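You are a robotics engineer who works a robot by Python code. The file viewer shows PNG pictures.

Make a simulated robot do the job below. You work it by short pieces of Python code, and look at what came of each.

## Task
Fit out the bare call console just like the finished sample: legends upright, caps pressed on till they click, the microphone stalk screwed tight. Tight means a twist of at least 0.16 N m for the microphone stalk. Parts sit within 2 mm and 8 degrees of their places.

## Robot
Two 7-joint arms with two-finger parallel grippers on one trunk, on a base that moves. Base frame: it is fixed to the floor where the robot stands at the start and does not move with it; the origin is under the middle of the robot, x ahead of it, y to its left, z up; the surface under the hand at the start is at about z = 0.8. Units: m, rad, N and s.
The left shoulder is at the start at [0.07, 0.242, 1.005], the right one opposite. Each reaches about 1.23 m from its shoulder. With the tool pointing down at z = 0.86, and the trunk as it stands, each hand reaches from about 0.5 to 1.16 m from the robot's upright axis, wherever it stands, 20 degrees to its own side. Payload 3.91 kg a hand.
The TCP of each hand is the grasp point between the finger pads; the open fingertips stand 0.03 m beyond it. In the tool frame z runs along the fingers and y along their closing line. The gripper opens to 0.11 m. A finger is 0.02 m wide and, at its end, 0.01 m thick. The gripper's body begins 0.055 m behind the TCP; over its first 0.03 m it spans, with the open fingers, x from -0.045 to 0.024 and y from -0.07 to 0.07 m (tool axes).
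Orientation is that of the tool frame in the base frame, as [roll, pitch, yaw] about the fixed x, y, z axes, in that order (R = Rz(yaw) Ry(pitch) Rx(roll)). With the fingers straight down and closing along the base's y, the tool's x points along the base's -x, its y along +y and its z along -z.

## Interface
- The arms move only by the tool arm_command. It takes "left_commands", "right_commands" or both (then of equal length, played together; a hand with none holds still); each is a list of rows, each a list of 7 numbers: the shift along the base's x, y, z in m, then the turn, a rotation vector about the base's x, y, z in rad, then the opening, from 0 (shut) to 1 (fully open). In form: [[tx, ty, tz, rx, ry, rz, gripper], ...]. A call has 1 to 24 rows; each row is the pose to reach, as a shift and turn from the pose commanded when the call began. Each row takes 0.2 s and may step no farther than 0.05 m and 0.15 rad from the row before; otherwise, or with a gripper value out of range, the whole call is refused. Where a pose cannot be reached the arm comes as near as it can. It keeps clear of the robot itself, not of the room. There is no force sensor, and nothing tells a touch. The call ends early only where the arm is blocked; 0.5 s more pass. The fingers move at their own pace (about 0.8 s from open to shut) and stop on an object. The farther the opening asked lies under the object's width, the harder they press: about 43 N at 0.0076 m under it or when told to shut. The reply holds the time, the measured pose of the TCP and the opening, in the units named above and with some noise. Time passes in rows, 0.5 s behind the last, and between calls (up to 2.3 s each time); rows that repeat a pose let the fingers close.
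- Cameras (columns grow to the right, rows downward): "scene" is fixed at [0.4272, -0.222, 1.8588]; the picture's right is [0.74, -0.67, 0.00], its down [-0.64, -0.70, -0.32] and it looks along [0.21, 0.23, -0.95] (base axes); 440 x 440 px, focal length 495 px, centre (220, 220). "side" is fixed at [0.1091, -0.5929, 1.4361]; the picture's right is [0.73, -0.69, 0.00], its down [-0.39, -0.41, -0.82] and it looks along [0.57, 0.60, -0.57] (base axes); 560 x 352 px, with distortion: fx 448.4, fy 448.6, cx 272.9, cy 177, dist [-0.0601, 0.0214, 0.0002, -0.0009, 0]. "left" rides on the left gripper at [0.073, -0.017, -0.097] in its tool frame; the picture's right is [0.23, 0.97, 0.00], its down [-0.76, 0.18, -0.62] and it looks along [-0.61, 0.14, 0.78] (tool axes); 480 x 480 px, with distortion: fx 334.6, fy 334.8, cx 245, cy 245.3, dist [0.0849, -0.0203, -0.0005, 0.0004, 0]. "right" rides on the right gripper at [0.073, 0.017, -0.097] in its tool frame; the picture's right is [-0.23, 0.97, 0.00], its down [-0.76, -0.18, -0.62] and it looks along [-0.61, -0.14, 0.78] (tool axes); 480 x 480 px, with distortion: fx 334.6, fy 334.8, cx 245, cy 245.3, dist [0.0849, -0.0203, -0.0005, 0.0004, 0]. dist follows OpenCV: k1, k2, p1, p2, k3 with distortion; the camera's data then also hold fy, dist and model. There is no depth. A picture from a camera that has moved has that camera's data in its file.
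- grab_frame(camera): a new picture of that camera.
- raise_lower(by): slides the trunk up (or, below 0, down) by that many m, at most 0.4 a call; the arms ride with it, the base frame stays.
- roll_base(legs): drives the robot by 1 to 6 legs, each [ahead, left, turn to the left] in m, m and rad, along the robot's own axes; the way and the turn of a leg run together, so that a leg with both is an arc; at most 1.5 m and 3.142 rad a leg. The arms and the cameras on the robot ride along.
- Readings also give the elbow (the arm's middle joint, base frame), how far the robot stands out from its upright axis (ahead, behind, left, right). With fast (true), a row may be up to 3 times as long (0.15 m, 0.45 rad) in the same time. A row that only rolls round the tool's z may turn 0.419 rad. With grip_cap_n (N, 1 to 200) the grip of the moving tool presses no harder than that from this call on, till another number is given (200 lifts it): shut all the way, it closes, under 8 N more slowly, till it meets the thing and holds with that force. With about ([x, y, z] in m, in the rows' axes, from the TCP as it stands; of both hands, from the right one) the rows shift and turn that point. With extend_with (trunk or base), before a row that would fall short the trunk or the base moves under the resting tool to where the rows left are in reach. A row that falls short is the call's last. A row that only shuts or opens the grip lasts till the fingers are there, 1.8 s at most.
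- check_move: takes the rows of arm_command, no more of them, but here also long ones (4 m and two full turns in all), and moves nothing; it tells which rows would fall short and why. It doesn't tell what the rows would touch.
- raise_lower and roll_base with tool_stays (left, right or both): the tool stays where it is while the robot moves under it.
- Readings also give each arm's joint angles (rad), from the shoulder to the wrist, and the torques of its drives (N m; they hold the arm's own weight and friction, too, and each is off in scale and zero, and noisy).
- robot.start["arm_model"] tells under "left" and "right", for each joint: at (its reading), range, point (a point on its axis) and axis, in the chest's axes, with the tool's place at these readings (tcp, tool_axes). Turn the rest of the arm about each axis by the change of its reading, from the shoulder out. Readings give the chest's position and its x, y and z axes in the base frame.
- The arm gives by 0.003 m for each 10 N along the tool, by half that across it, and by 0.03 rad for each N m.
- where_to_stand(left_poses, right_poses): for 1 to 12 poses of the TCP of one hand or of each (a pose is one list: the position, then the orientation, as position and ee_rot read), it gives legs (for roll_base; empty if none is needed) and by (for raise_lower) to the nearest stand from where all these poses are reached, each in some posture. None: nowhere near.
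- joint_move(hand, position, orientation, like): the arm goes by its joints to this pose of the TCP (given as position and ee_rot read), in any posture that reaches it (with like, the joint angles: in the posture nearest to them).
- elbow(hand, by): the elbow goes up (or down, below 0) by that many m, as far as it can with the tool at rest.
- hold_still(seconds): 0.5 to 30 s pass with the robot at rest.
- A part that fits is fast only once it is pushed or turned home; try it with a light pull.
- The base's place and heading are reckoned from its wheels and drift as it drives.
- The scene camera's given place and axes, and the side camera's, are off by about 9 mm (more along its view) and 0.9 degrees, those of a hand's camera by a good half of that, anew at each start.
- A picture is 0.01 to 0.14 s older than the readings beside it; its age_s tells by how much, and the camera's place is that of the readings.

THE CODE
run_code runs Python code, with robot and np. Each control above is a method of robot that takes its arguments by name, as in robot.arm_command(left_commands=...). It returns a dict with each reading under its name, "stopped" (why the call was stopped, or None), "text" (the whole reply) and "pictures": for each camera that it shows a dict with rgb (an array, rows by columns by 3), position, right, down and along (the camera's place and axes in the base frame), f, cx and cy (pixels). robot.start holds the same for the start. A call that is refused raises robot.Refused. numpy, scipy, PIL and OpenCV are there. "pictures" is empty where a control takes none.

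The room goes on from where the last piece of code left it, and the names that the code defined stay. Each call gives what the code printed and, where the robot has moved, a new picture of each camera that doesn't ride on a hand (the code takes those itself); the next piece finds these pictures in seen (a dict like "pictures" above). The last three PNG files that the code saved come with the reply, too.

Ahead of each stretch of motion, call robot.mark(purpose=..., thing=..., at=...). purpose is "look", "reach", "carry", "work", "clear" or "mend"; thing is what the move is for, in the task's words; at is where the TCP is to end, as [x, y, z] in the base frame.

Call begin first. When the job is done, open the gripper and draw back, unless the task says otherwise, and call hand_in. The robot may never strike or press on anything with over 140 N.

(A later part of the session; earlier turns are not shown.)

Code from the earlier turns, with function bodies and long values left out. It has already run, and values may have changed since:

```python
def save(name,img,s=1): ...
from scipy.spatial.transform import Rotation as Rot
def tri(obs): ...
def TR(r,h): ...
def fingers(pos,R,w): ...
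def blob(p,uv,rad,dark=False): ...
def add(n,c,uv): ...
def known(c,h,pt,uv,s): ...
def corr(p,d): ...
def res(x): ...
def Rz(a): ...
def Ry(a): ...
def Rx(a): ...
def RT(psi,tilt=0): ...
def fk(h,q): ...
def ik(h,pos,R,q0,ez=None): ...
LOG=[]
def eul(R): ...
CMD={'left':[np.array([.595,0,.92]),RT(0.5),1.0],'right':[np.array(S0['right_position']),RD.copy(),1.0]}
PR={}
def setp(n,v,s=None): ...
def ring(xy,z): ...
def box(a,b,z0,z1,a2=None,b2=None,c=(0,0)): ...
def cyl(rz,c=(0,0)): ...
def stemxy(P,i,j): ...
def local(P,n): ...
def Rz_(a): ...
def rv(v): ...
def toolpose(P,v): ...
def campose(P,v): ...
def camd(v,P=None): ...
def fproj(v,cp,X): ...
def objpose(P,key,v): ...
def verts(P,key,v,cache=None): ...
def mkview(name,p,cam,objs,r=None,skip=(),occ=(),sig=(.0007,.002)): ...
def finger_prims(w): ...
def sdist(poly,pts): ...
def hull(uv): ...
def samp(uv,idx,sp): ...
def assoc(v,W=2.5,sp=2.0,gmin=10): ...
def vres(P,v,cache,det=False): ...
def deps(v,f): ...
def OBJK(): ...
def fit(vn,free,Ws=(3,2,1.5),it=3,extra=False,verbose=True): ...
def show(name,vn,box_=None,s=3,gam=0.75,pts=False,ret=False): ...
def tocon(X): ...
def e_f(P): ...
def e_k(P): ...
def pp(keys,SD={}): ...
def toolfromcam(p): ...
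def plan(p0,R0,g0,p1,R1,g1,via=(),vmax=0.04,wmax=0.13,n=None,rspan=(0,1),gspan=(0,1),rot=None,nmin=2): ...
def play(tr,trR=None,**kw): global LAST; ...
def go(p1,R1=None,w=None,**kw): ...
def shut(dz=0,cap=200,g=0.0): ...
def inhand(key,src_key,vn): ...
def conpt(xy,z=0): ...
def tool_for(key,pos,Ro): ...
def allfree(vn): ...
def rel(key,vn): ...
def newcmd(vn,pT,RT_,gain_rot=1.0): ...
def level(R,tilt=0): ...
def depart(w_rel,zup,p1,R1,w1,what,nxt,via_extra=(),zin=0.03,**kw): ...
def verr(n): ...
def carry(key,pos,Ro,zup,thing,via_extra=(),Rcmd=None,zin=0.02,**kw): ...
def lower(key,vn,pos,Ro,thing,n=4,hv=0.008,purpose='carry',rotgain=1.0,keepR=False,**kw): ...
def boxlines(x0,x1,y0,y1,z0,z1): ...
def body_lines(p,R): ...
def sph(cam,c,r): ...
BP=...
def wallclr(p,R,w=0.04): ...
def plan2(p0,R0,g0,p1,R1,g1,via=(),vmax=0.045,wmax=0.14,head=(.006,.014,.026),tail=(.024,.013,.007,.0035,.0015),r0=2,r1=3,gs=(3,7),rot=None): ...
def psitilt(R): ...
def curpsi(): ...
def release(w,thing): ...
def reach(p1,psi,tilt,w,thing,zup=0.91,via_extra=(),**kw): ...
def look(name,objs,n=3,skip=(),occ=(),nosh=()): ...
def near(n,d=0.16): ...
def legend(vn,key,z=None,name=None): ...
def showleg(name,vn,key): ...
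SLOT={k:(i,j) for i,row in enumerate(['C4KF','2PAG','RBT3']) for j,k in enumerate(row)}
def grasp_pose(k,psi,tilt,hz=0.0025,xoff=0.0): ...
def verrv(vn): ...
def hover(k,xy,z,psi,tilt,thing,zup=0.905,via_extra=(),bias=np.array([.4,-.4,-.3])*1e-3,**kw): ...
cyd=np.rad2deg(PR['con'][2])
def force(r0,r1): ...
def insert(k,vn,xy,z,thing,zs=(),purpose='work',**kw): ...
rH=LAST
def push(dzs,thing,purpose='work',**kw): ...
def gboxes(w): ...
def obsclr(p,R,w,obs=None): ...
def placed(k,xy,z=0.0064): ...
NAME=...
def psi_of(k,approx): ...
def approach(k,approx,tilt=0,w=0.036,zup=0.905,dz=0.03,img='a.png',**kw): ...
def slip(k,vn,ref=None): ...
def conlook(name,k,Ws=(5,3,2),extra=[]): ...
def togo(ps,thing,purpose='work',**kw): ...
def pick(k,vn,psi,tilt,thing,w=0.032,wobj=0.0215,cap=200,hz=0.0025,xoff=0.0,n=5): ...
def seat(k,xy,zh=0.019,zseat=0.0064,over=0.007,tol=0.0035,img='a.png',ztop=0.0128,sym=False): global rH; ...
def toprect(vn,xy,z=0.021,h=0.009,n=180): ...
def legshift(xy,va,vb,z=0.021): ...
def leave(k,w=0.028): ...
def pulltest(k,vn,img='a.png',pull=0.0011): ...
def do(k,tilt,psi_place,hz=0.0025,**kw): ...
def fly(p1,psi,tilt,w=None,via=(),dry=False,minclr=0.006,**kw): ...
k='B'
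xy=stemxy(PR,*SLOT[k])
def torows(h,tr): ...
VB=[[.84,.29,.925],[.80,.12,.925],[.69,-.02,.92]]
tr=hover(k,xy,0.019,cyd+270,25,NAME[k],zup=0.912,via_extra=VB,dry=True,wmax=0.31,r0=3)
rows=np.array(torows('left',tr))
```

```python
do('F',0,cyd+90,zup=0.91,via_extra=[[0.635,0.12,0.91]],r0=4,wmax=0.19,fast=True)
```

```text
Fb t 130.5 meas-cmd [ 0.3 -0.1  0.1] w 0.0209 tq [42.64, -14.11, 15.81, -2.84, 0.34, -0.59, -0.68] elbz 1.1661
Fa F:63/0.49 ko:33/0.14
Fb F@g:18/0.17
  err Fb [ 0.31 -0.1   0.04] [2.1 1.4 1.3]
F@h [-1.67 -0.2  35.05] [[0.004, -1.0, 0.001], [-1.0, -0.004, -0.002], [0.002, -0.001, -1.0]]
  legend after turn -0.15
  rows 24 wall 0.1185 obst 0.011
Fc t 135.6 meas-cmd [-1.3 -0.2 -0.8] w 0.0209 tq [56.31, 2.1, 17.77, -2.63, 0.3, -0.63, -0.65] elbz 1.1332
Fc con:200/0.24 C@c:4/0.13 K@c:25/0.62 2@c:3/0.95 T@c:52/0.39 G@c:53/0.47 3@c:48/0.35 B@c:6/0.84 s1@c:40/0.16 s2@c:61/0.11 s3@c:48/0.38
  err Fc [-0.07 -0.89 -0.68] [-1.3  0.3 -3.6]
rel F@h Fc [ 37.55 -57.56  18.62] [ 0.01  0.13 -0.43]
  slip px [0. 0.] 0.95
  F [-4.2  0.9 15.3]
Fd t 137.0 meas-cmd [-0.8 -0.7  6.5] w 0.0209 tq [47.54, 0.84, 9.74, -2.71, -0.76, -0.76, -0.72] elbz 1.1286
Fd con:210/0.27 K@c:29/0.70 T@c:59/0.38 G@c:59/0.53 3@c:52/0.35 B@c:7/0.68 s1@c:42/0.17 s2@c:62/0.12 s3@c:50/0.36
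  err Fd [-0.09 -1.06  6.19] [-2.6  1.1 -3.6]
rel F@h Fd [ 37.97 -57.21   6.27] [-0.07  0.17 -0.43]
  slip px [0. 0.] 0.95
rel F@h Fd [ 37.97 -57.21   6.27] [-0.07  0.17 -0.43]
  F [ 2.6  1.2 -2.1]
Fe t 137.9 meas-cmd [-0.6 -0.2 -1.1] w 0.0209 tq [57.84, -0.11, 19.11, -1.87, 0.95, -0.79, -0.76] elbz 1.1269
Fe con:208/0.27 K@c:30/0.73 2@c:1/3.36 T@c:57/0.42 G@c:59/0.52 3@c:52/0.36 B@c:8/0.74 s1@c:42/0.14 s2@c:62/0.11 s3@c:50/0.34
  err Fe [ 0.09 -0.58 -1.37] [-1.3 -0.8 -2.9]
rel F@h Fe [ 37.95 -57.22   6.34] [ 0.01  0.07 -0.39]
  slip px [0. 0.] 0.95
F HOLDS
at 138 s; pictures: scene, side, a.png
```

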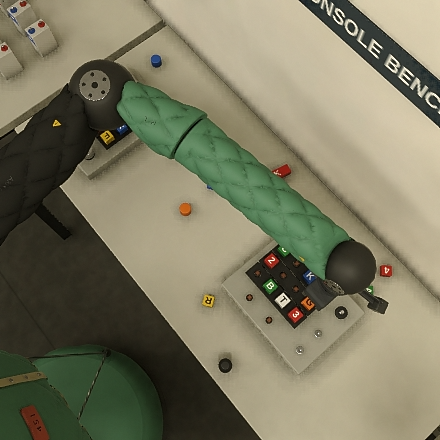

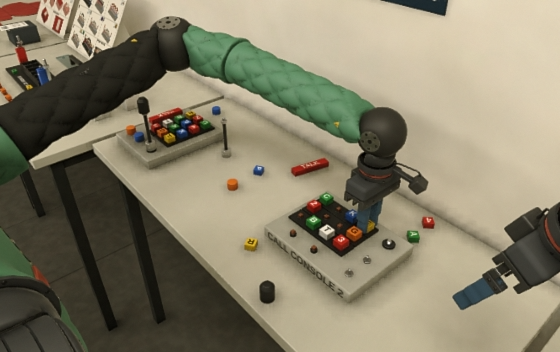

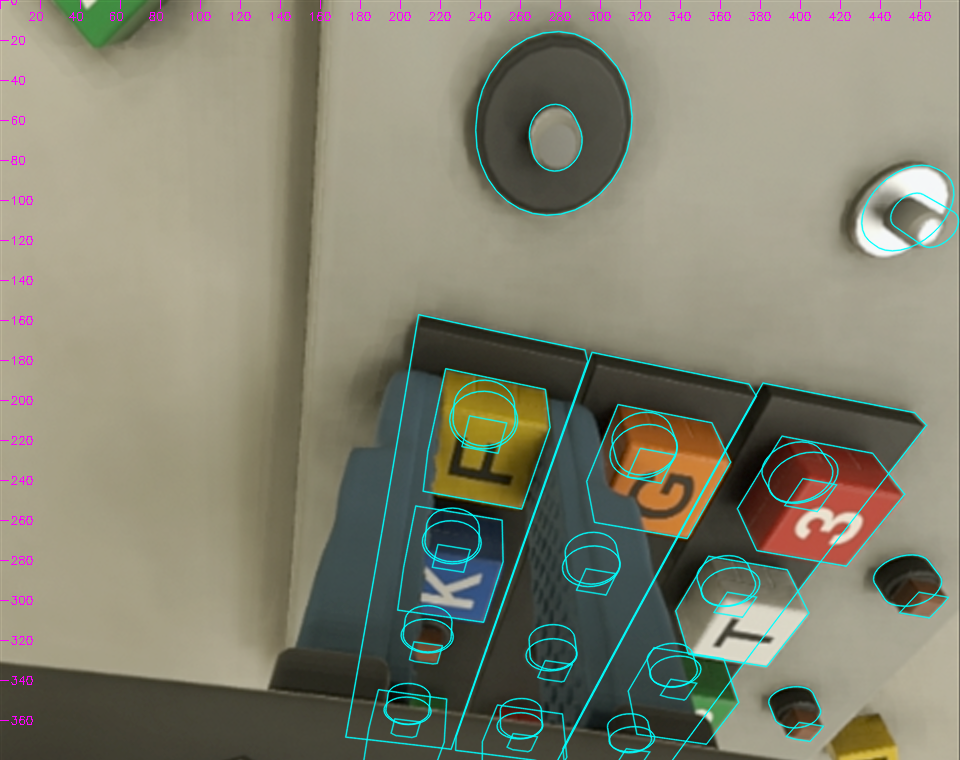

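```python
leave('F',0.027); approach('A',42,tilt=0,zup=0.905)
```

```text
Fz t 138.8 meas-cmd [-1.9 -0.4  0.1] w 0.0268 tq [56.44, 0.96, 17.88, -2.95, 0.36, -0.68, -0.76] elbz 1.1269
Fz con:220/0.29 K@c:39/0.73 T@c:45/0.42 G@c:48/0.39 3@c:53/0.36 s1@c:42/0.15 s2@c:58/0.11 s3@c:50/0.33
  err Fz [-0.76 -1.4  -0.42] [ 0.1 -0.5 -3.5]
  legend shift mm Fe Fz [0. 0.] 0.98
  grasp clr 0.0305 0.4605
  rows 12 wall 0.0305 obst 0.4087
Aa t 141.4 meas-cmd [-0.5  0.4  0.5] w 0.0358 tq [59.01, 1.79, 16.45, -3.06, 0.26, -0.7, -0.72] elbz 1.0882
Aa A:77/0.11 4:9/0.14
  err Aa [-0.66 -0.95  0.28] [ 0.8  5.6 -1.4]
  moved [-0.1  0.1 -3.6]
at 141 s; pictures: scene, side, a.png
```

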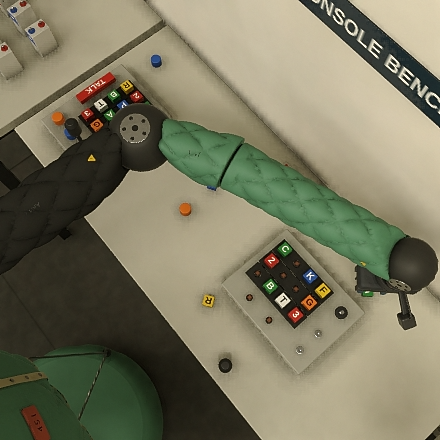

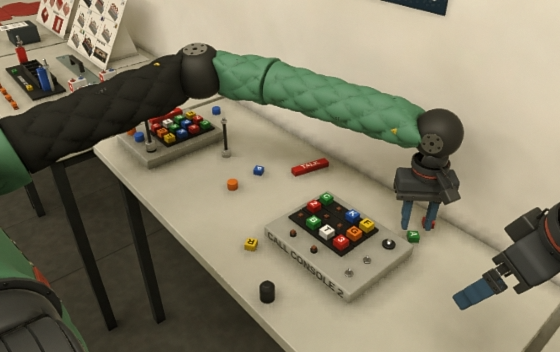

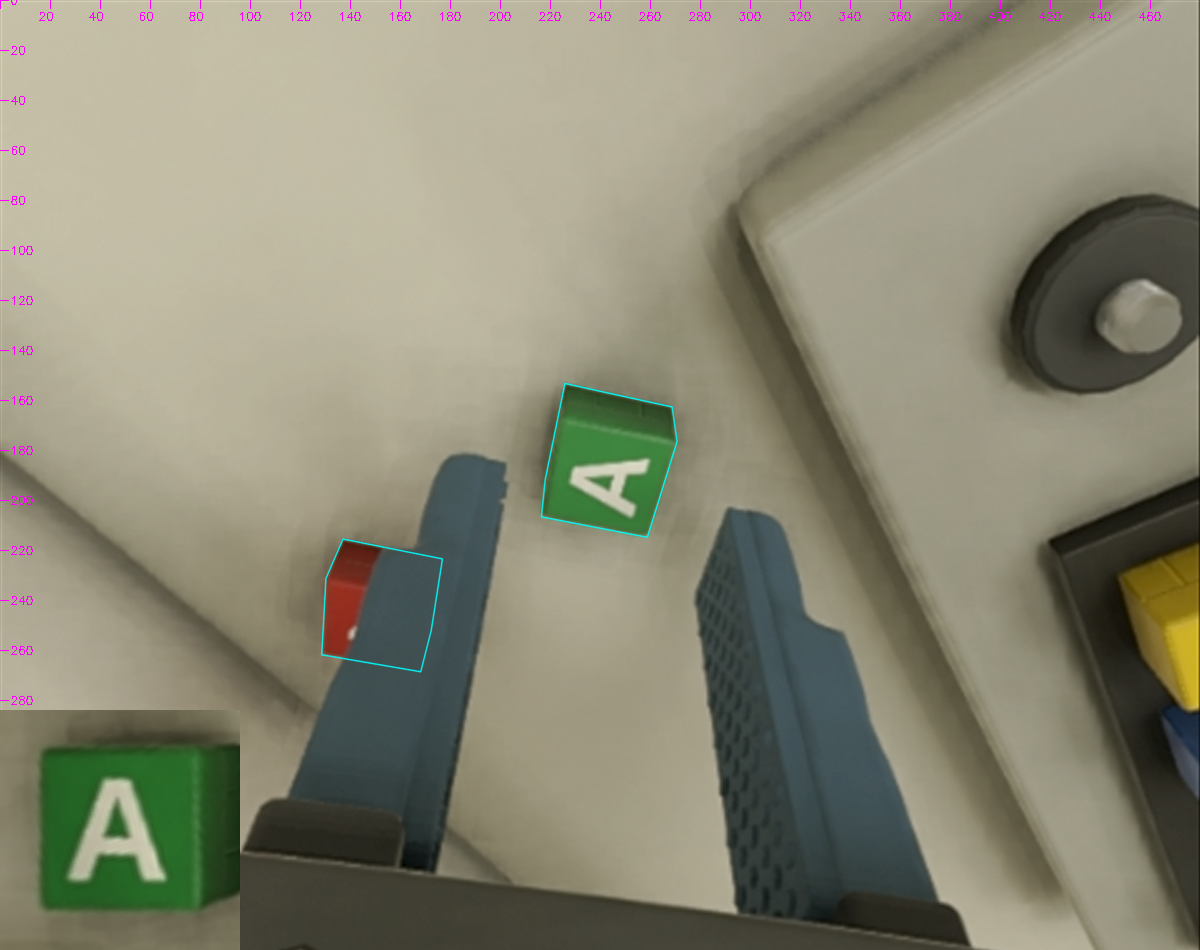

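```python
def armclr(r):
    pts=fk('left',r['left_joint angles'])[2]; m=np.array([0.553,0.345,0.965]); d=[]
    for a,b in[(pts[1],pts[3]),(pts[3],pts[5])]:
        t=np.clip((m-a)@(b-a)/((b-a)@(b-a)),0,1); d.append(np.linalg.norm(a+t*(b-a)-m)-0.015-0.065)
    return round(min(d),3)
print(min(armclr(r) for r in LOG),[armclr(r) for r in LOG[-12:]])
do('A',0,cyd+90); print(armclr(LAST))
```

```text
0.013 [np.float64(0.104), np.float64(0.191), np.float64(0.182), np.float64(0.183), np.float64(0.183), np.float64(0.038), np.float64(0.013), np.float64(0.097), np.float64(0.091), np.float64(0.091), np.float64(0.092), np.float64(0.117)]
Ab t 143.0 meas-cmd [1.  0.3 0.8] w 0.0209 tq [59.42, 0.57, 17.84, -2.21, 0.29, -0.64, -0.66] elbz 1.0715
Aa A:77/0.13
Ab A@g:48/0.07 4:48/0.14
  err Ab [ 0.84 -0.08  0.69] [5.  1.1 2.5]
A@h [ 1.12e+00 -1.00e-02  3.56e+01] [[0.003, -1.0, -0.003], [-1.0, -0.003, 0.004], [-0.004, 0.003, -1.0]]
  legend after turn -0.02
  rows 13 wall 0.0303 obst 0.3687
Ac t 146.1 meas-cmd [ 0.3 -0.4  0.9] w 0.0209 tq [54.19, -0.52, 17.42, -3.64, 0.13, -0.69, -0.79] elbz 1.1424
Ac con:130/0.21 C@c:15/0.92 K@c:63/0.53 2@c:22/0.46 T@c:61/0.32 G@c:119/0.31 3@c:60/0.28 F@c:128/0.32 s1@c:89/0.17 s2@c:89/0.19 s3@c:141/0.14
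  err Ac [ 0.86 -0.91  0.52] [ 2.6  6.2 -4.4]
rel A@h Ac [  0.26 -19.4   19.82] [-0.02  0.11 -0.41]
  slip px [ 0.  -0.2] 0.98
  F [-1.8  6.  17.2]
Ad t 147.6 meas-cmd [0.2 0.1 7. ] w 0.0209 tq [44.23, -4.99, 10.32, -2.03, -0.32, -1.99, -0.61] elbz 1.1352
Ad con:146/0.27 C@c:17/0.56 K@c:60/0.33 2@c:22/0.38 T@c:68/0.42 G@c:132/0.27 3@c:65/0.25 F@c:143/0.36 s1@c:96/0.15 s2@c:94/0.16 s3@c:146/0.17
  err Ad [ 0.8  -0.69  6.99] [ 4.4  5.6 -4.1]
rel A@h Ad [ -0.05 -18.72   5.86] [ 0.09  0.08 -0.4 ]
  slip px [0. 0.] 0.98
rel A@h Ad [ -0.05 -18.72   5.86] [ 0.09  0.08 -0.4 ]
  F [-5.3  2.4 -2.2]
Ae t 148.4 meas-cmd [-0.4 -0.1 -1. ] w 0.0209 tq [56.64, 1.39, 18.68, -6.39, -0.95, -1.45, -0.58] elbz 1.1323
Ae con:146/0.28 C@c:17/0.86 K@c:59/0.37 2@c:21/0.36 T@c:66/0.41 G@c:132/0.25 3@c:62/0.20 F@c:143/0.31 s1@c:91/0.15 s2@c:93/0.16 s3@c:143/0.15
  err Ae [ 0.67 -0.52 -0.81] [ 5.   9.5 -5.1]
rel A@h Ae [ -0.04 -18.72   5.9 ] [ 0.11  0.31 -0.45]
  slip px [0. 0.] 0.99
A HOLDS
0.082
at 148 s; pictures: scene, side, a.png
```

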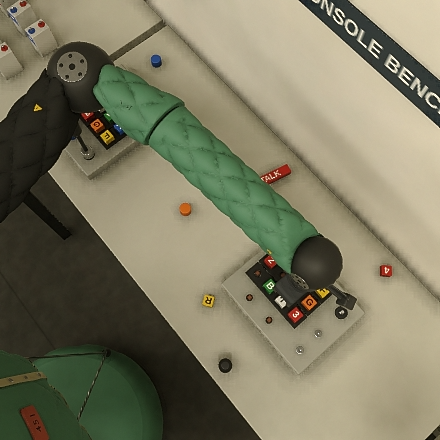

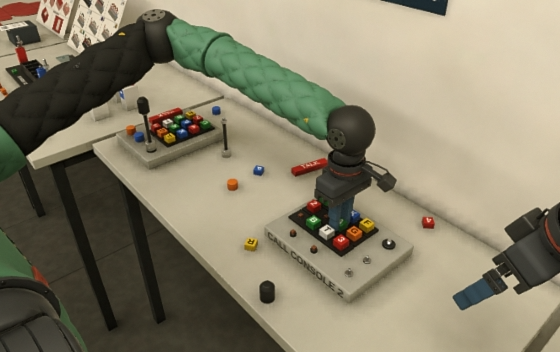

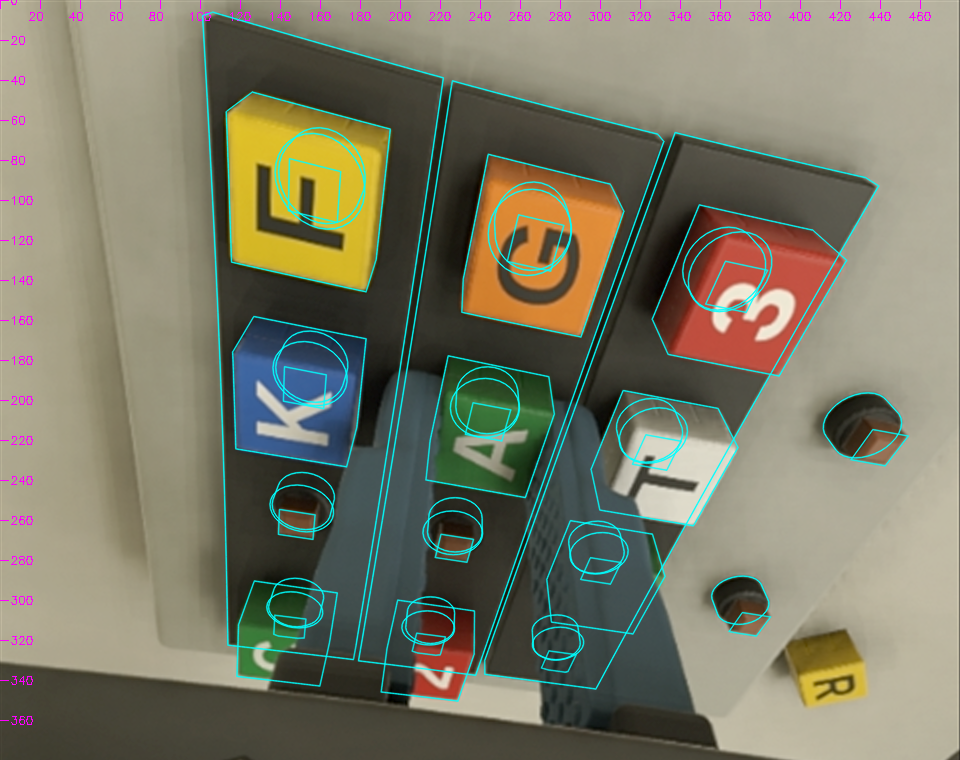

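```python
leave('A',0.0265); approach('P',118,tilt=0,zup=0.905); print(armclr(LAST))
```

```text
Az t 149.2 meas-cmd [ 1.6 -0.2 -0.9] w 0.0267 tq [56.11, 0.75, 18.64, -2.77, 0.17, -0.75, -0.73] elbz 1.1345
Az con:139/0.23 K@c:42/0.34 2@c:29/0.20 T@c:62/0.38 G@c:132/0.20 3@c:66/0.22 F@c:142/0.29 s1@c:84/0.11 s2@c:93/0.15 s3@c:141/0.17
  err Az [ 2.74 -0.53 -0.71] [-0.3  5.3 -4.7]
  legend shift mm Ae Az [0. 0.] 0.99
  grasp clr 0.1125 0.0609
  rows 14 wall 0.1125 obst 0.0621
Pa t 152.4 meas-cmd [-1.1 -0.6 -0.6] w 0.0361 tq [51.34, -6.13, 17.67, -1.89, 0.28, -0.6, -0.64] elbz 1.1305
Pa P:87/0.19 ko:41/0.13
  err Pa [ 0.08 -0.75 -0.65] [ 2.5  3.5 -3.3]
  moved [-0.1 -0.2 -0.9]
0.058
at 152 s; pictures: scene, side, a.png
```

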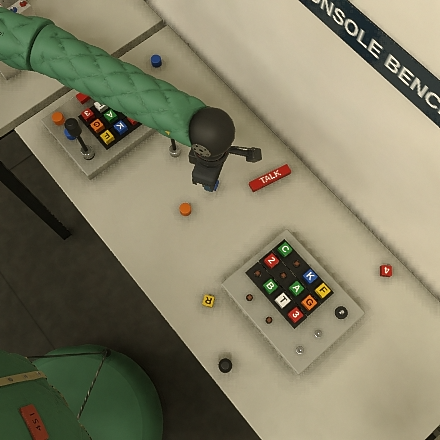

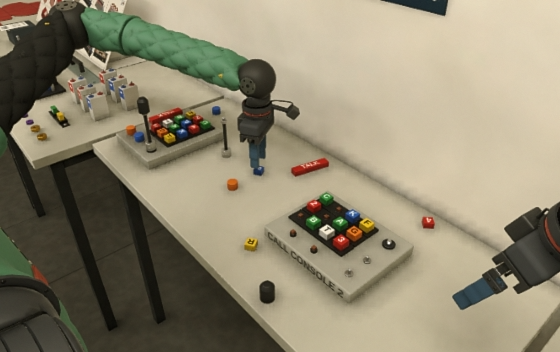

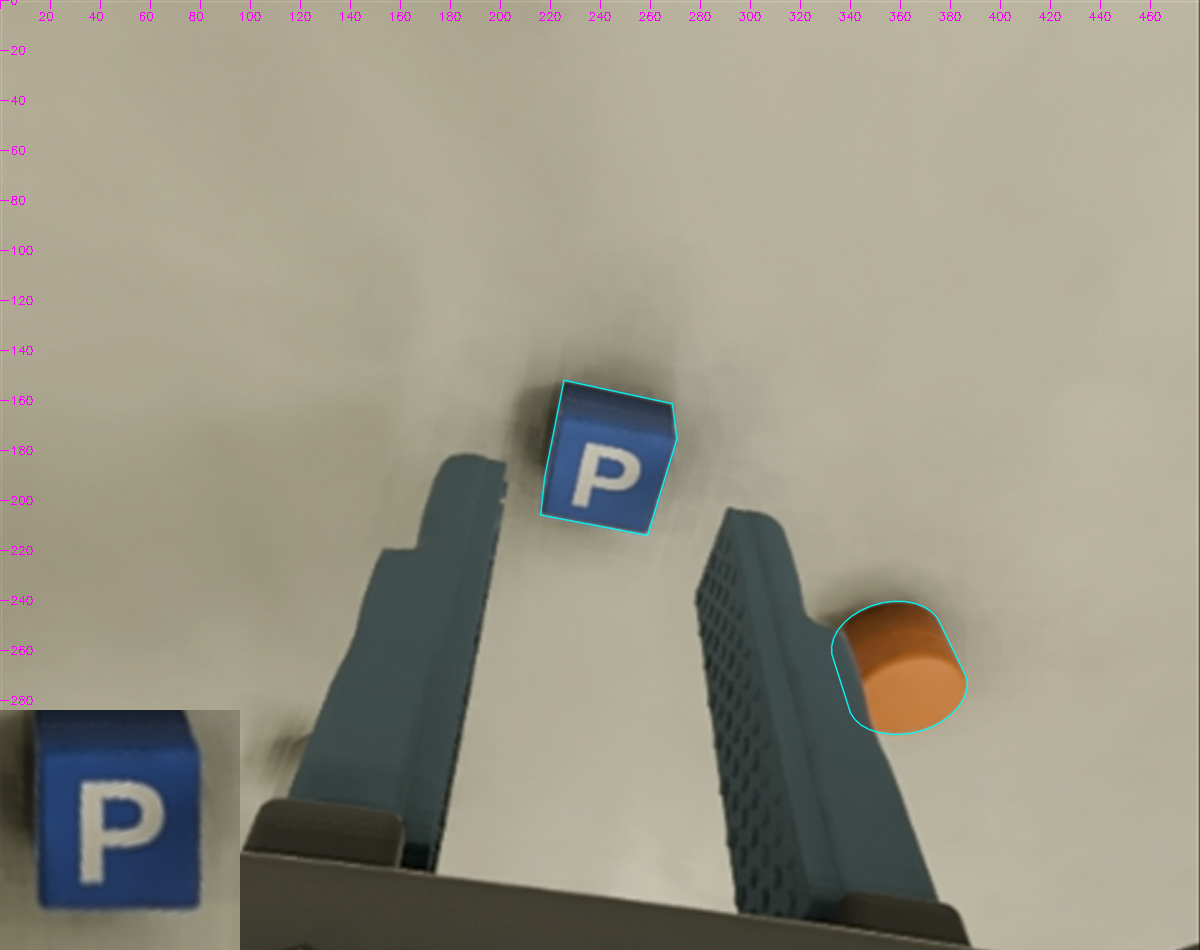

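```python
do('P',0,cyd+180); print(armclr(LAST))
```

```text
Pb t 154.1 meas-cmd [ 1.  -0.7  0.3] w 0.0212 tq [52.09, -5.51, 17.37, -2.18, 0.22, -0.67, -0.65] elbz 1.1107
Pa P:85/0.22 ko:41/0.12
Pb P@g:45/0.15 ko:69/0.11
  err Pb [ 1.19 -0.8   0.15] [ 1.9  3.8 -4. ]
P@h [-0.85  0.08 35.35] [[1.0, -0.002, -0.003], [-0.002, -1.0, 0.002], [-0.003, -0.002, -1.0]]
  legend after turn -0.14
  rows 14 wall 0.101 obst 0.0607
Pc t 157.2 meas-cmd [ 0.4 -0.2  1. ] w 0.0212 tq [54.51, 1.18, 16.9, -4.3, 0.31, -0.66, -0.58] elbz 1.1885
Pc con:36/0.49 C@c:124/0.47 K@c:76/0.63 2@c:56/0.39 G@c:66/0.29 3@c:34/0.19 B@c:29/0.26 F@c:78/0.32 A@c:29/0.25 s1@c:49/0.09 s2@c:51/0.11 s3@c:59/0.25
  err Pc [1.52 0.73 0.9 ] [ 0.1  2.1 -0.3]
rel P@h Pc [ 0.98 20.19 20.2 ] [ 0.14 -0.07  0.07]
  slip px [0. 0.] 0.97
  F [-1.   3.9 16.8]
Pd t 158.7 meas-cmd [-0.5  0.2  8.3] w 0.0212 tq [44.99, -3.97, 9.75, -2.39, 0.15, -1.39, -0.76] elbz 1.1776
Pd con:33/0.61 C@c:135/0.50 K@c:87/0.53 2@c:58/0.28 G@c:75/0.30 3@c:44/0.35 B@c:45/0.38 F@c:64/0.39 A@c:32/0.25 s1@c:54/0.09 s2@c:55/0.12 s3@c:62/0.27
  err Pd [1.43 0.8  7.65] [-0.2  2.5 -0. ]
rel P@h Pd [-0.11 19.05  6.15] [ 0.12 -0.06  0.09]
  slip px [0. 0.] 0.96
rel P@h Pd [-0.11 19.05  6.15] [ 0.12 -0.06  0.09]
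  F [-1.4  1.6 -0.8]
Pe t 159.5 meas-cmd [-0.6 -0.1 -0. ] w 0.0212 tq [55.5, 0.46, 17.65, -4.92, -0.06, -0.99, -0.62] elbz 1.183
Pe con:32/0.54 C@c:135/0.54 K@c:89/0.52 2@c:53/0.22 G@c:76/0.31 3@c:44/0.34 B@c:44/0.19 F@c:65/0.40 A@c:32/0.20 s1@c:53/0.11 s2@c:55/0.15 s3@c:62/0.25
  err Pe [ 1.21  0.46 -0.65] [ 0.7  4.5 -0.5]
rel P@h Pe [-0.11 19.06  6.16] [0.16 0.07 0.06]
  slip px [0. 0.] 0.96
P HOLDS
0.119
at 160 s; pictures: scene, side, a.png
```

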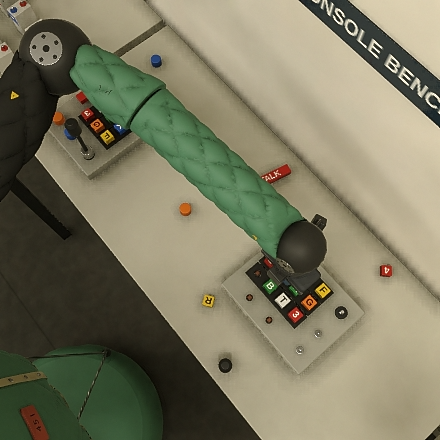

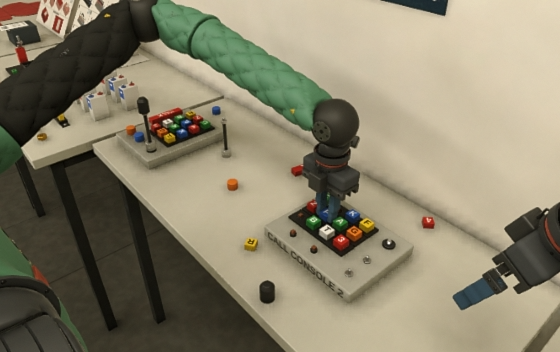

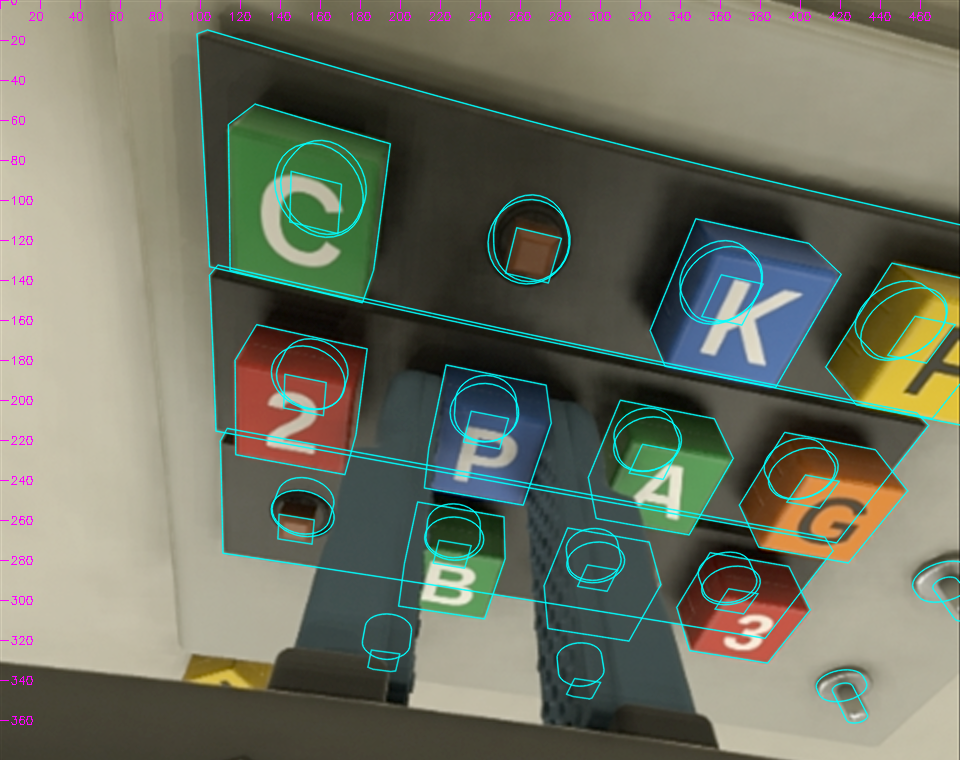

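```python
leave('P',0.0265); approach('TALK',164,tilt=-20,zup=0.905,r1=5); print(armclr(LAST))
```

```text
Pz t 160.3 meas-cmd [-1.  -0.1  0.1] w 0.0261 tq [54.35, 1.14, 16.93, -3.98, 0.21, -0.65, -0.69] elbz 1.1836
Pz con:25/0.59 C@c:128/0.46 K@c:87/0.53 2@c:46/0.30 G@c:79/0.28 3@c:40/0.34 B@c:47/0.24 F@c:66/0.37 A@c:29/0.25 s1@c:53/0.11 s2@c:55/0.12 s3@c:62/0.23
  err Pz [1.53 0.07 0.  ] [ 1.4  4.8 -0.4]
  legend shift mm Pe Pz [0.  0.1] 0.99
  grasp clr 0.022 0.1307
  rows 13 wall 0.022 obst 0.1377
TALKa t 163.1 meas-cmd [-0.   0.5  0.9] w 0.0361 tq [54.92, -5.03, 17.73, -3.68, -0.11, -0.84, -0.63] elbz 1.1631
TALKa TALK:188/0.24
  err TALKa [-0.29  0.85  0.35] [-1.3 -1.5  0.3]
  moved [ 0.1 -0.2  4.4]
0.086
at 163 s; pictures: scene, side, a.png
```

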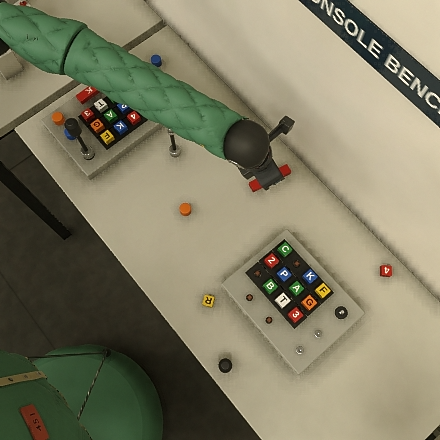

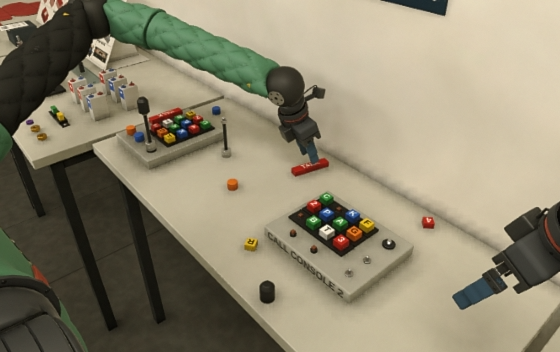

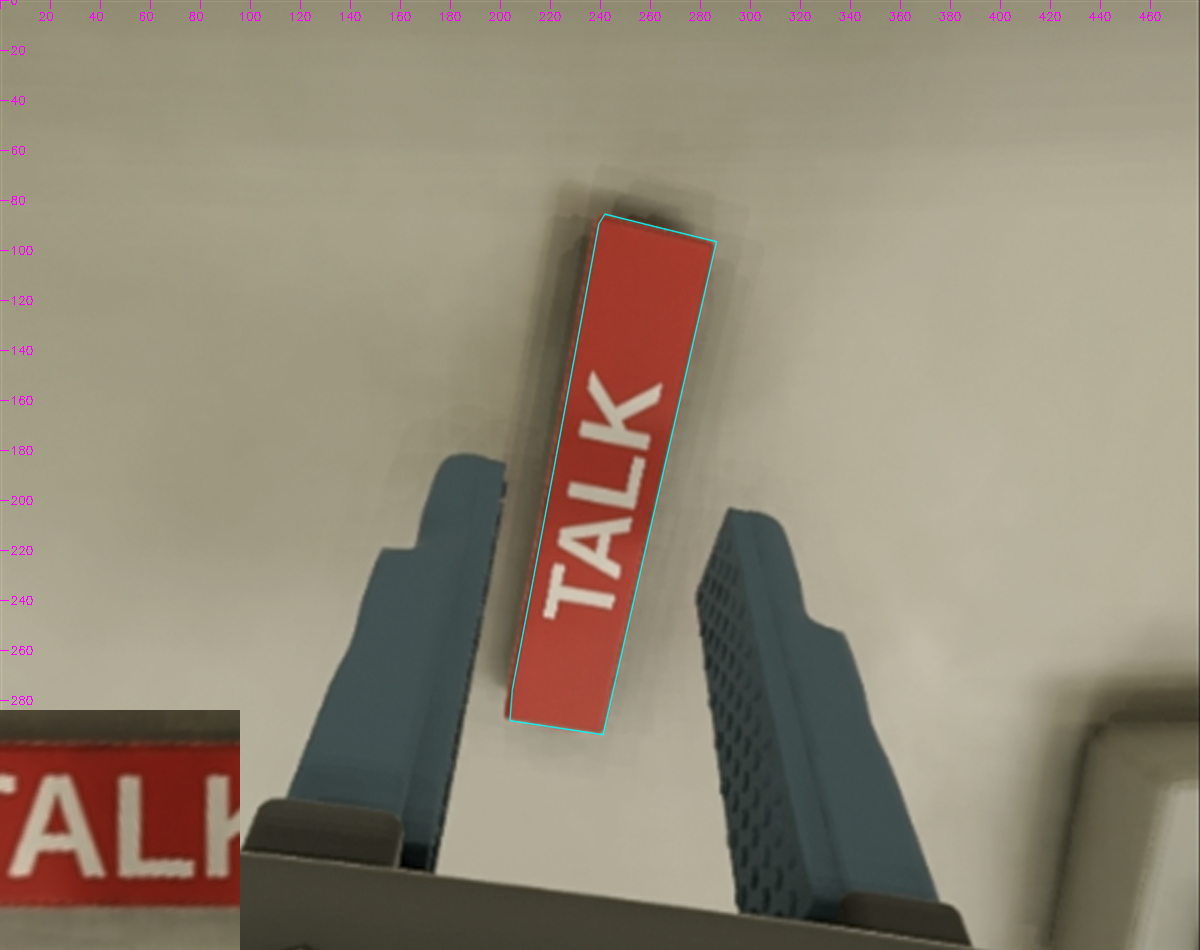

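```python
setp('bar',[.0995,.0216,.0148],[.002,.001,.001]); setp('TALK',PR['TALK'],[.002,.002,.02])
vn=['TALKa','Ca','Cb','2a','2b','Ta','Tb','l0','sc0','sd0']
SD=fit(vn,['v:'+n for n in vn]+['TALK','bar','C','C@g','2','2@g','T','T@g','G'],Ws=(3,2,1.5)); pp(['bar','TALK'],SD); verr('TALKa')
save('a.png',np.hstack([show('','TALKa',(170,70,320,310),4,ret=True),show('','Ta',(290,40,480,280),4,ret=True)]))
```

```text
TALKa TALK:178/0.22
Ca C:85/0.17 P:40/0.21 K:29/0.15 TALK:162/0.07
Cb C@g:46/0.15 TALK:138/0.08
2a 2:86/0.23 T:77/0.19 P:16/0.11 TALK:115/0.09 C@c:48/0.35 s1@c:41/0.07 s3@c:13/0.17
2b 2@g:43/0.18 T:47/0.15 TALK:128/0.06 C@c:5/0.38
Ta T:77/0.32 G:74/0.20 TALK:172/0.04
Tb T@g:44/0.40 G:48/0.17 TALK:154/0.07
l0 T:28/0.12 2:34/0.15 P:26/0.55 TALK:98/0.23 s3:200/0.12 kb:39/0.11 B:15/1.45
sc0 T:13/0.34 G:15/0.31 3:12/0.11 4:16/0.20 A:16/0.24 2:14/0.10 C:14/0.15 P:13/0.33 K:13/0.13 F:13/0.19 R:15/0.45 TALK:46/0.13 s1@old:120/0.08 s2:116/0.11 ko:20/0.18 kb:20/0.11 foam:23/0.08 con:58/0.08
sd0 G:12/0.29 4:14/0.20 A:16/0.21 2:12/0.15 C:13/0.15 P:10/0.21 K:12/0.10 F:10/0.51 R:16/0.94 B:6/0.40 TALK:39/0.12 s1@old:96/0.10 s2:85/0.07 s3:59/0.09 ko:20/0.16 kb:15/0.14 foam:33/0.05 con:112/0.11
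bar [99.47 21.36 14.51] +- [0.19 0.09 0.09]
TALK [ 821.41   28.92 1297.97] +- [0.12 0.08 0.81]
  err TALKa [-0.03  0.92  0.29] [-1. -2. -1.]
at 163 s; pictures: a.png
```

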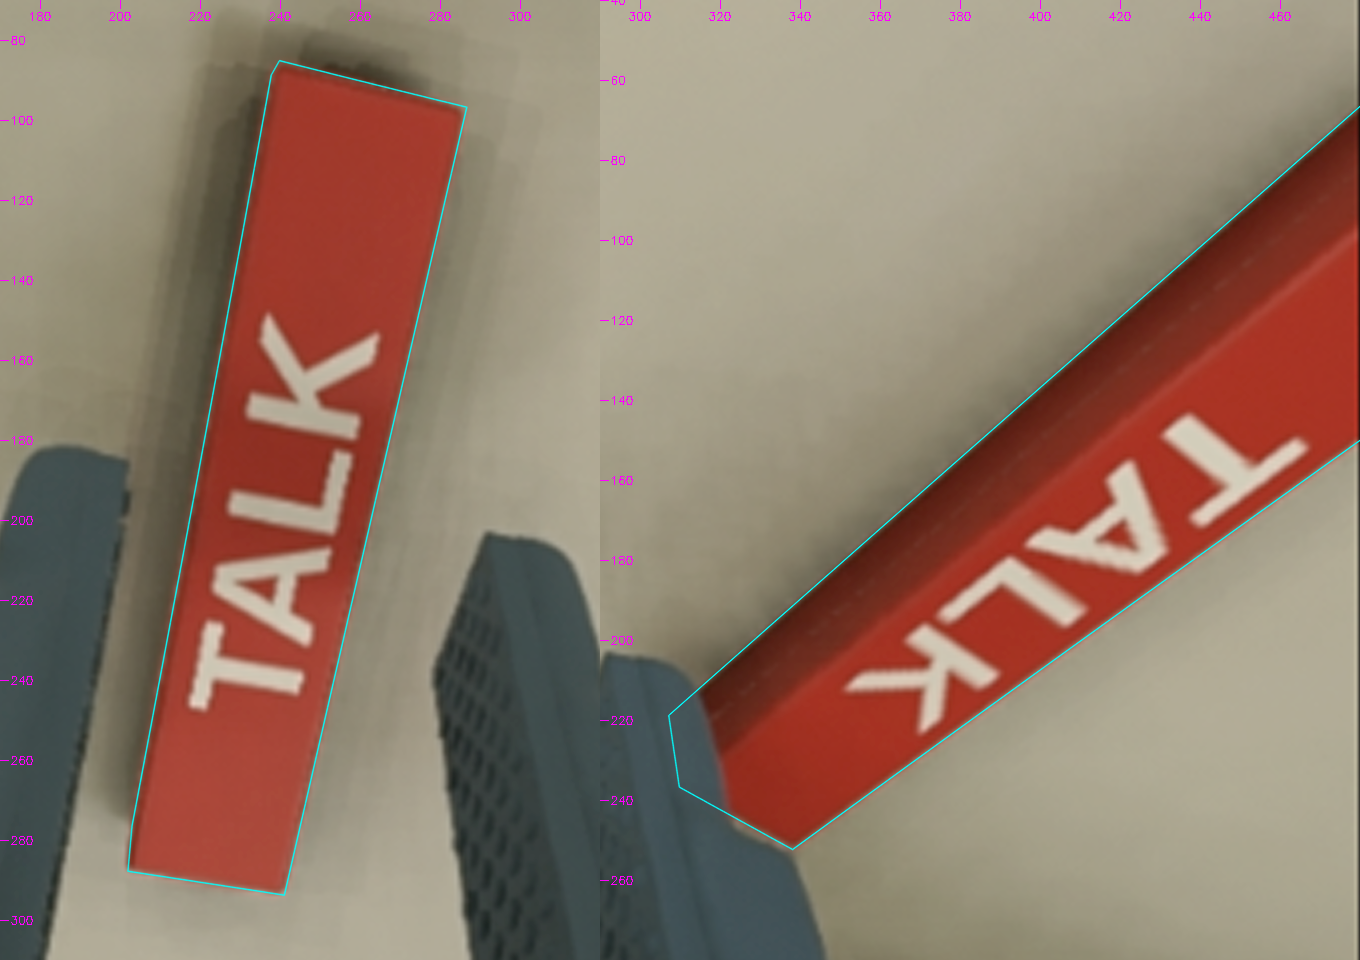

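```python
k='TALK'; SPOT={'TALK':np.array([PR['tst'][0],PR['tst'][1]])}; xy=SPOT[k]
psi=psi_of(k,curpsi()[0]); pick(k,k+'a',psi,-20,NAME[k],hz=0.002)
turn=(np.rad2deg(PR[k+'@g'][2])+cyd+90-psi-cyd+180)%360-180; print('legend after turn',turn); assert abs(turn)<3
hover(k,xy,0.019,cyd+90-turn*0.7,-20,NAME[k],zup=0.912,r0=3,r1=5)
seat(k,xy,over=0.009)
```

```text
TALKb t 165.1 meas-cmd [ 0.1 -0.6  0. ] w 0.0209 tq [54.14, -4.28, 17.87, -3.59, -0.02, -0.86, -0.68] elbz 1.144
TALKa TALK:189/0.20
TALKb TALK@g:168/0.31
  err TALKb [ 0.07 -0.6   0.35] [ 1.6  2.4 -3. ]
TALK@h [-2.38 -0.05 37.47] [[-0.004, -0.941, 0.339], [-1.0, 0.004, -0.001], [-0.0, -0.339, -0.941]]
legend after turn 0.04043223858673173
  rows 20 wall 0.0215 obst 0.1317
TALKc t 169.3 meas-cmd [ 0.4 -0.2  0.7] w 0.0209 tq [51.36, -0.74, 16.69, -1.63, 0.1, -1.1, -0.63] elbz 1.1355
TALKc con:17/0.37 2@c:62/0.57 T@c:104/0.39 G@c:58/0.71 3@c:81/0.26 B@c:46/0.23 A@c:94/0.61 P@c:58/0.32 s1@c:1/0.12 s2@c:93/0.23 s3@c:19/0.47
  err TALKc [ 1.6  -0.25  0.71] [6.9 0.5 2.5]
rel TALK@h TALKc [-82.79   0.45  19.94] [0.24 0.1  0.33]
  slip px [0. 0.] 0.99
  F [-0.4  0.9 26.7]
TALKd t 170.6 meas-cmd [ 0.7 -0.1 10.4] w 0.0209 tq [37.21, -4.25, 2.29, 0.08, 0.3, 0.89, -0.66] elbz 1.1279
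TALKd con:23/0.41 2@c:8/0.54 T@c:116/0.30 G@c:49/0.87 3@c:77/0.35 B@c:58/0.37 A@c:53/0.72 P@c:27/0.40 s2@c:111/0.14 s3@c:38/0.93
  err TALKd [ 1.47 -0.35  9.83] [ 2.5 -5.   1.1]
rel TALK@h TALKd [-83.9   -0.27   6.56] [-0.   -0.22  0.25]
  slip px [0. 0.] 0.99
rel TALK@h TALKd [-83.9   -0.27   6.56] [-0.   -0.22  0.25]
  F [ 2.  -1.9 -0.1]
TALKe t 171.4 meas-cmd [-0.7  0.3  0.3] w 0.0209 tq [50.98, -2.09, 16.64, -1.11, 0.62, -0.46, -0.66] elbz 1.1239
TALKe con:22/0.37 2@c:8/0.74 T@c:117/0.30 G@c:48/0.97 3@c:77/0.39 B@c:61/0.38 A@c:53/0.66 P@c:26/0.33 s2@c:111/0.12 s3@c:38/1.02
  err TALKe [ 0.87 -0.33 -0.69] [ 4.2 -2.6  1.6]
rel TALK@h TALKe [-83.93  -0.31   6.6 ] [ 0.09 -0.08  0.28]
  slip px [0.  0.2] 0.99
TALK HOLDS
at 171 s; pictures: scene, side, a.png
```

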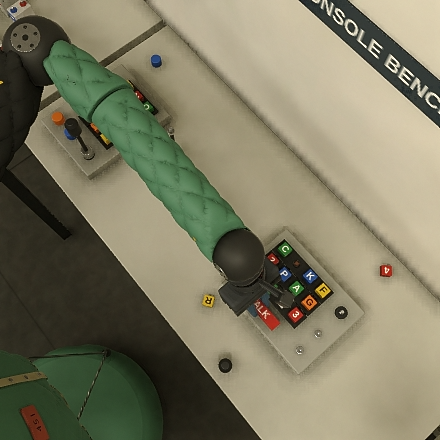

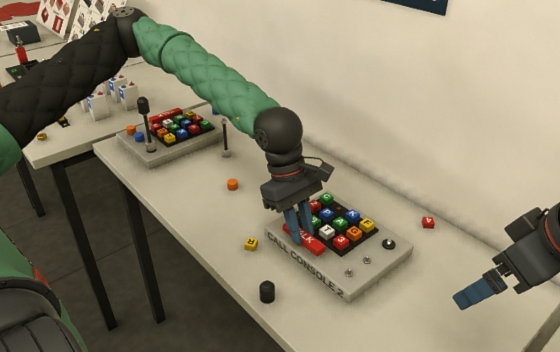

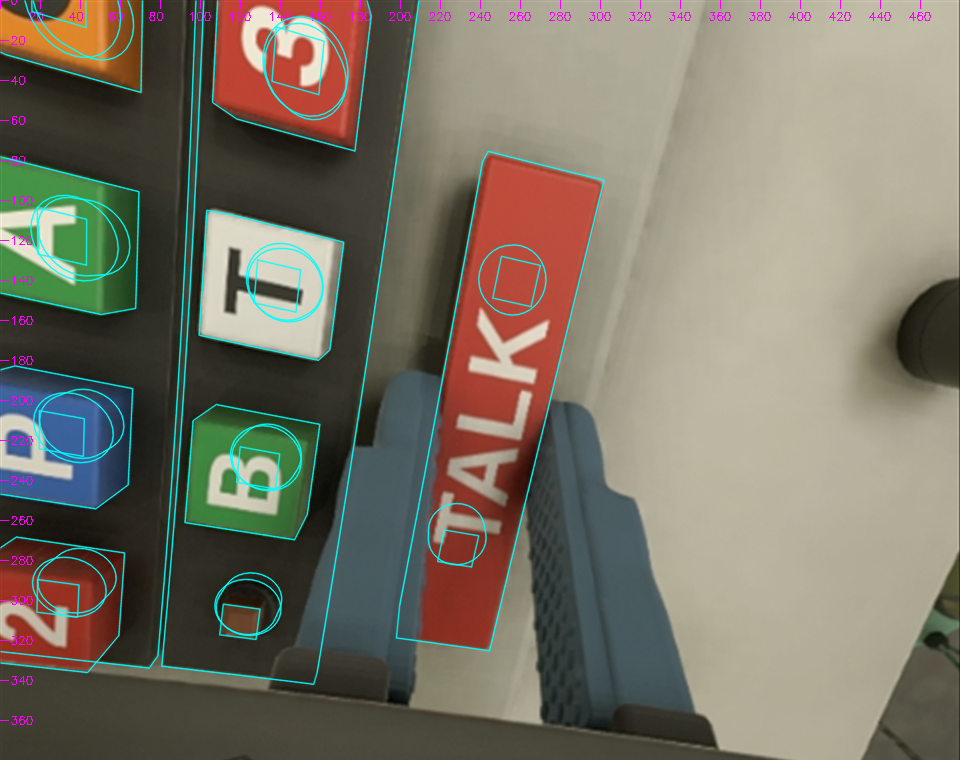

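```python
r=push([0.0009],NAME['TALK']); force(rH,r); v=conlook('TALKf','TALK'); rel('TALK@h','TALKf')
```

```text
F [ 2.4 -2.3 -2.4]
TALKf t 171.7 meas-cmd [-0.7  0.3 -0.6] w 0.0209 tq [52.04, -1.74, 17.79, -1.53, 0.85, -0.59, -0.53] elbz 1.1287
TALKf con:24/0.37 2@c:8/0.61 T@c:117/0.28 G@c:49/0.91 3@c:78/0.39 B@c:60/0.36 A@c:52/0.68 P@c:26/0.38 s2@c:111/0.14 s3@c:47/0.97
  err TALKf [ 0.85 -0.34 -1.57] [ 4.3 -2.9  1.8]
rel TALK@h TALKf [-83.93  -0.32   6.62] [ 0.1  -0.1   0.29]
at 172 s; pictures: scene, side
```

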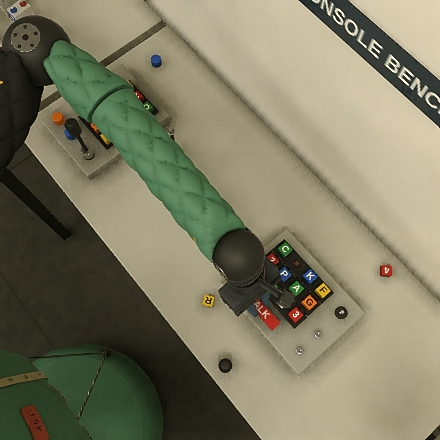

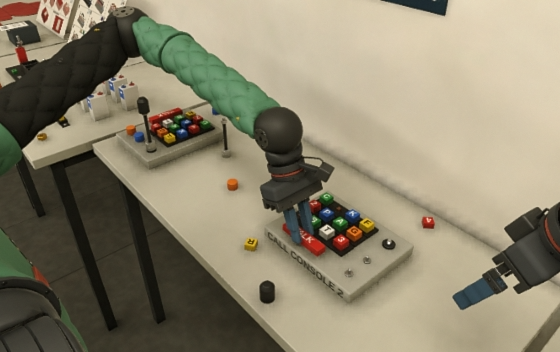

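```python
BPc=BP.copy()
BP=np.vstack([np.array([[x,y,z] for x in b[0] for y in b[1] for z in b[2]]) for b in gboxes(0.04)[2:]])
pT,R=grasp_pose('4',psi_of('4',41),28,0.0018); X=pT+BPc@R.T; print('box',(0.907+0.053*X[:,1]-X[:,0]).min(),'shape',wallclr(pT,R),'lowest',(pT+BP@R.T)[:,2].min())
leave('TALK',0.028); approach('4',41,tilt=28,zup=0.908,r1=6); print(armclr(LAST))
```

```text
box 0.0018269355153094358 shape 0.013829883193270276 lowest 0.8537970117155987
TALKz t 172.5 meas-cmd [-0.1  0.1 -0.1] w 0.028 tq [50.97, -1.81, 17.44, -2.42, 0.31, -0.94, -0.77] elbz 1.127
TALKz con:6/0.35 2@c:11/0.65 T@c:116/0.30 G@c:46/0.83 3@c:74/0.39 B@c:47/0.27 A@c:50/0.66 P@c:25/0.28 s2@c:107/0.15 s3@c:33/1.08
  err TALKz [ 0.38  0.18 -0.94] [ 4.9 -1.6  1.8]
  legend shift mm TALKe TALKz [0. 0.] 0.98
  grasp clr 0.0141 0.4914
  rows 18 wall 0.0141 obst 0.3149
4a t 176.4 meas-cmd [ 1.  -0.8  0.6] w 0.0357 tq [57.49, 6.05, 13.22, -6.07, -0.17, -0.54, -0.6] elbz 1.1501
4a 4:89/0.14
  err 4a [ 0.27 -1.45  0.26] [-1.5  5.8  1.4]
  moved [0.3 0.1 2.4]
0.203
at 176 s; pictures: scene, side, a.png
```

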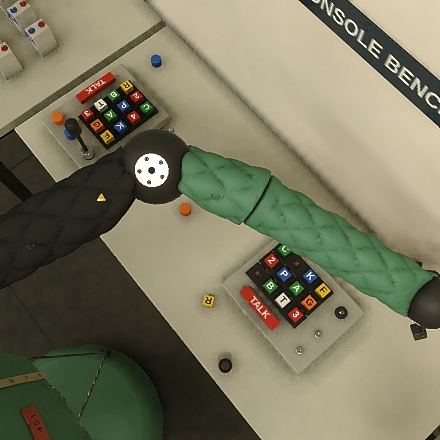

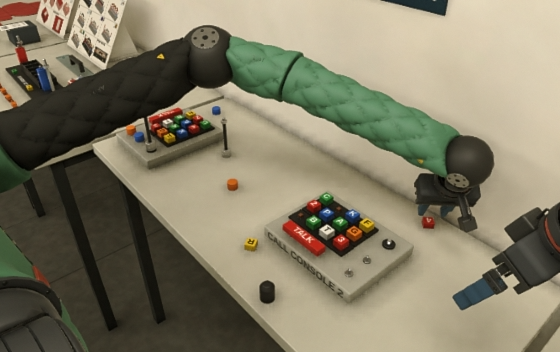

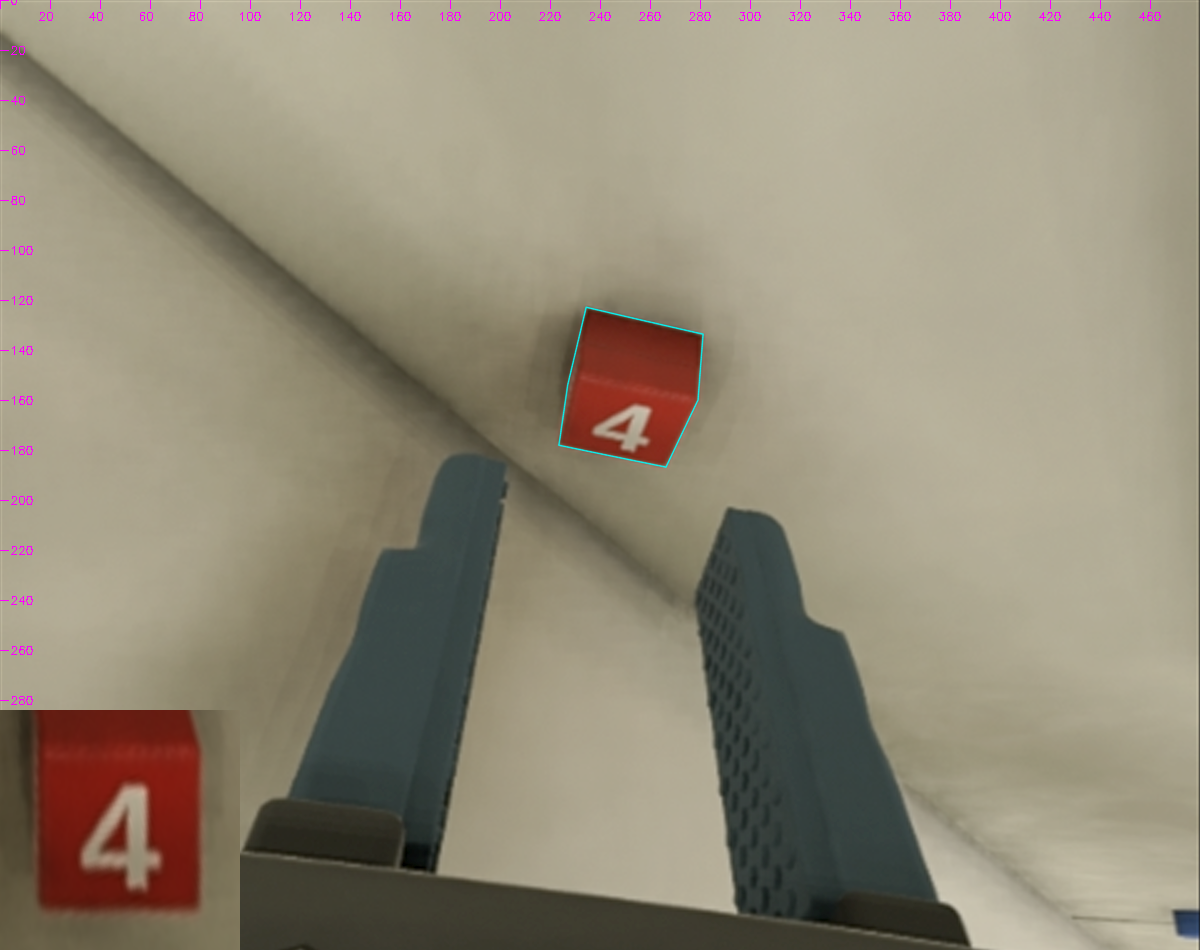

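```python
k='4'; psi=psi_of(k,curpsi()[0]); pick(k,k+'a',psi,28,NAME[k],hz=0.0018); print(LAST['stopped'])
turn=(np.rad2deg(PR[k+'@g'][2])+cyd+180-psi-cyd+180)%360-180; print('legend after turn',turn); assert abs(turn)<3
xy=stemxy(PR,*SLOT[k]); KW=dict(zup=0.912,via_extra=[[.76,-.25,.915]],r0=4,r1=4,wmax=0.2)
tr=hover(k,xy,0.021,cyd+180,28,NAME[k],dry=True,**KW)
print([int(wallclr(p,R)*1e3) for p,R,g in tr]); print([int(((p+R@PR[k+'@h'][:3])[2]-conpt([0,0])[2])*1e3) for p,R,g in tr])
print(robot.check_move(left_commands=torows('left',tr))['text']); show('a.png','4b',(150,120,350,300),5)
```

```text
4b t 178.3 meas-cmd [ 0.2 -0.1 -1.2] w 0.0211 tq [58.18, 4.5, 14.06, -6.65, -0.2, -0.35, -0.76] elbz 1.1313
4a 4:88/0.16
4b 4@g:45/0.09
  err 4b [ 0.2  -0.12 -1.25] [-3.2  2.2 -1. ]
4@h [ 3.45 -0.11 36.19] [[0.885, 0.004, -0.466], [0.004, -1.0, -0.001], [-0.466, -0.001, -0.885]]
None
legend after turn -0.2911864912855435
  rows 22 wall 0.005 obst 0.3212
[13, 13, 14, 15, 17, 19, 25, 34, 45, 49, 41, 28, 17, 9, 5, 5, 9, 15, 18, 18, 18, 18]
[-22, -8, 5, 19, 32, 42, 47, 49, 49, 49, 49, 50, 50, 50, 50, 49, 48, 43, 33, 26, 22, 21]
every row is in reach
at 178 s; pictures: scene, side, a.png
```

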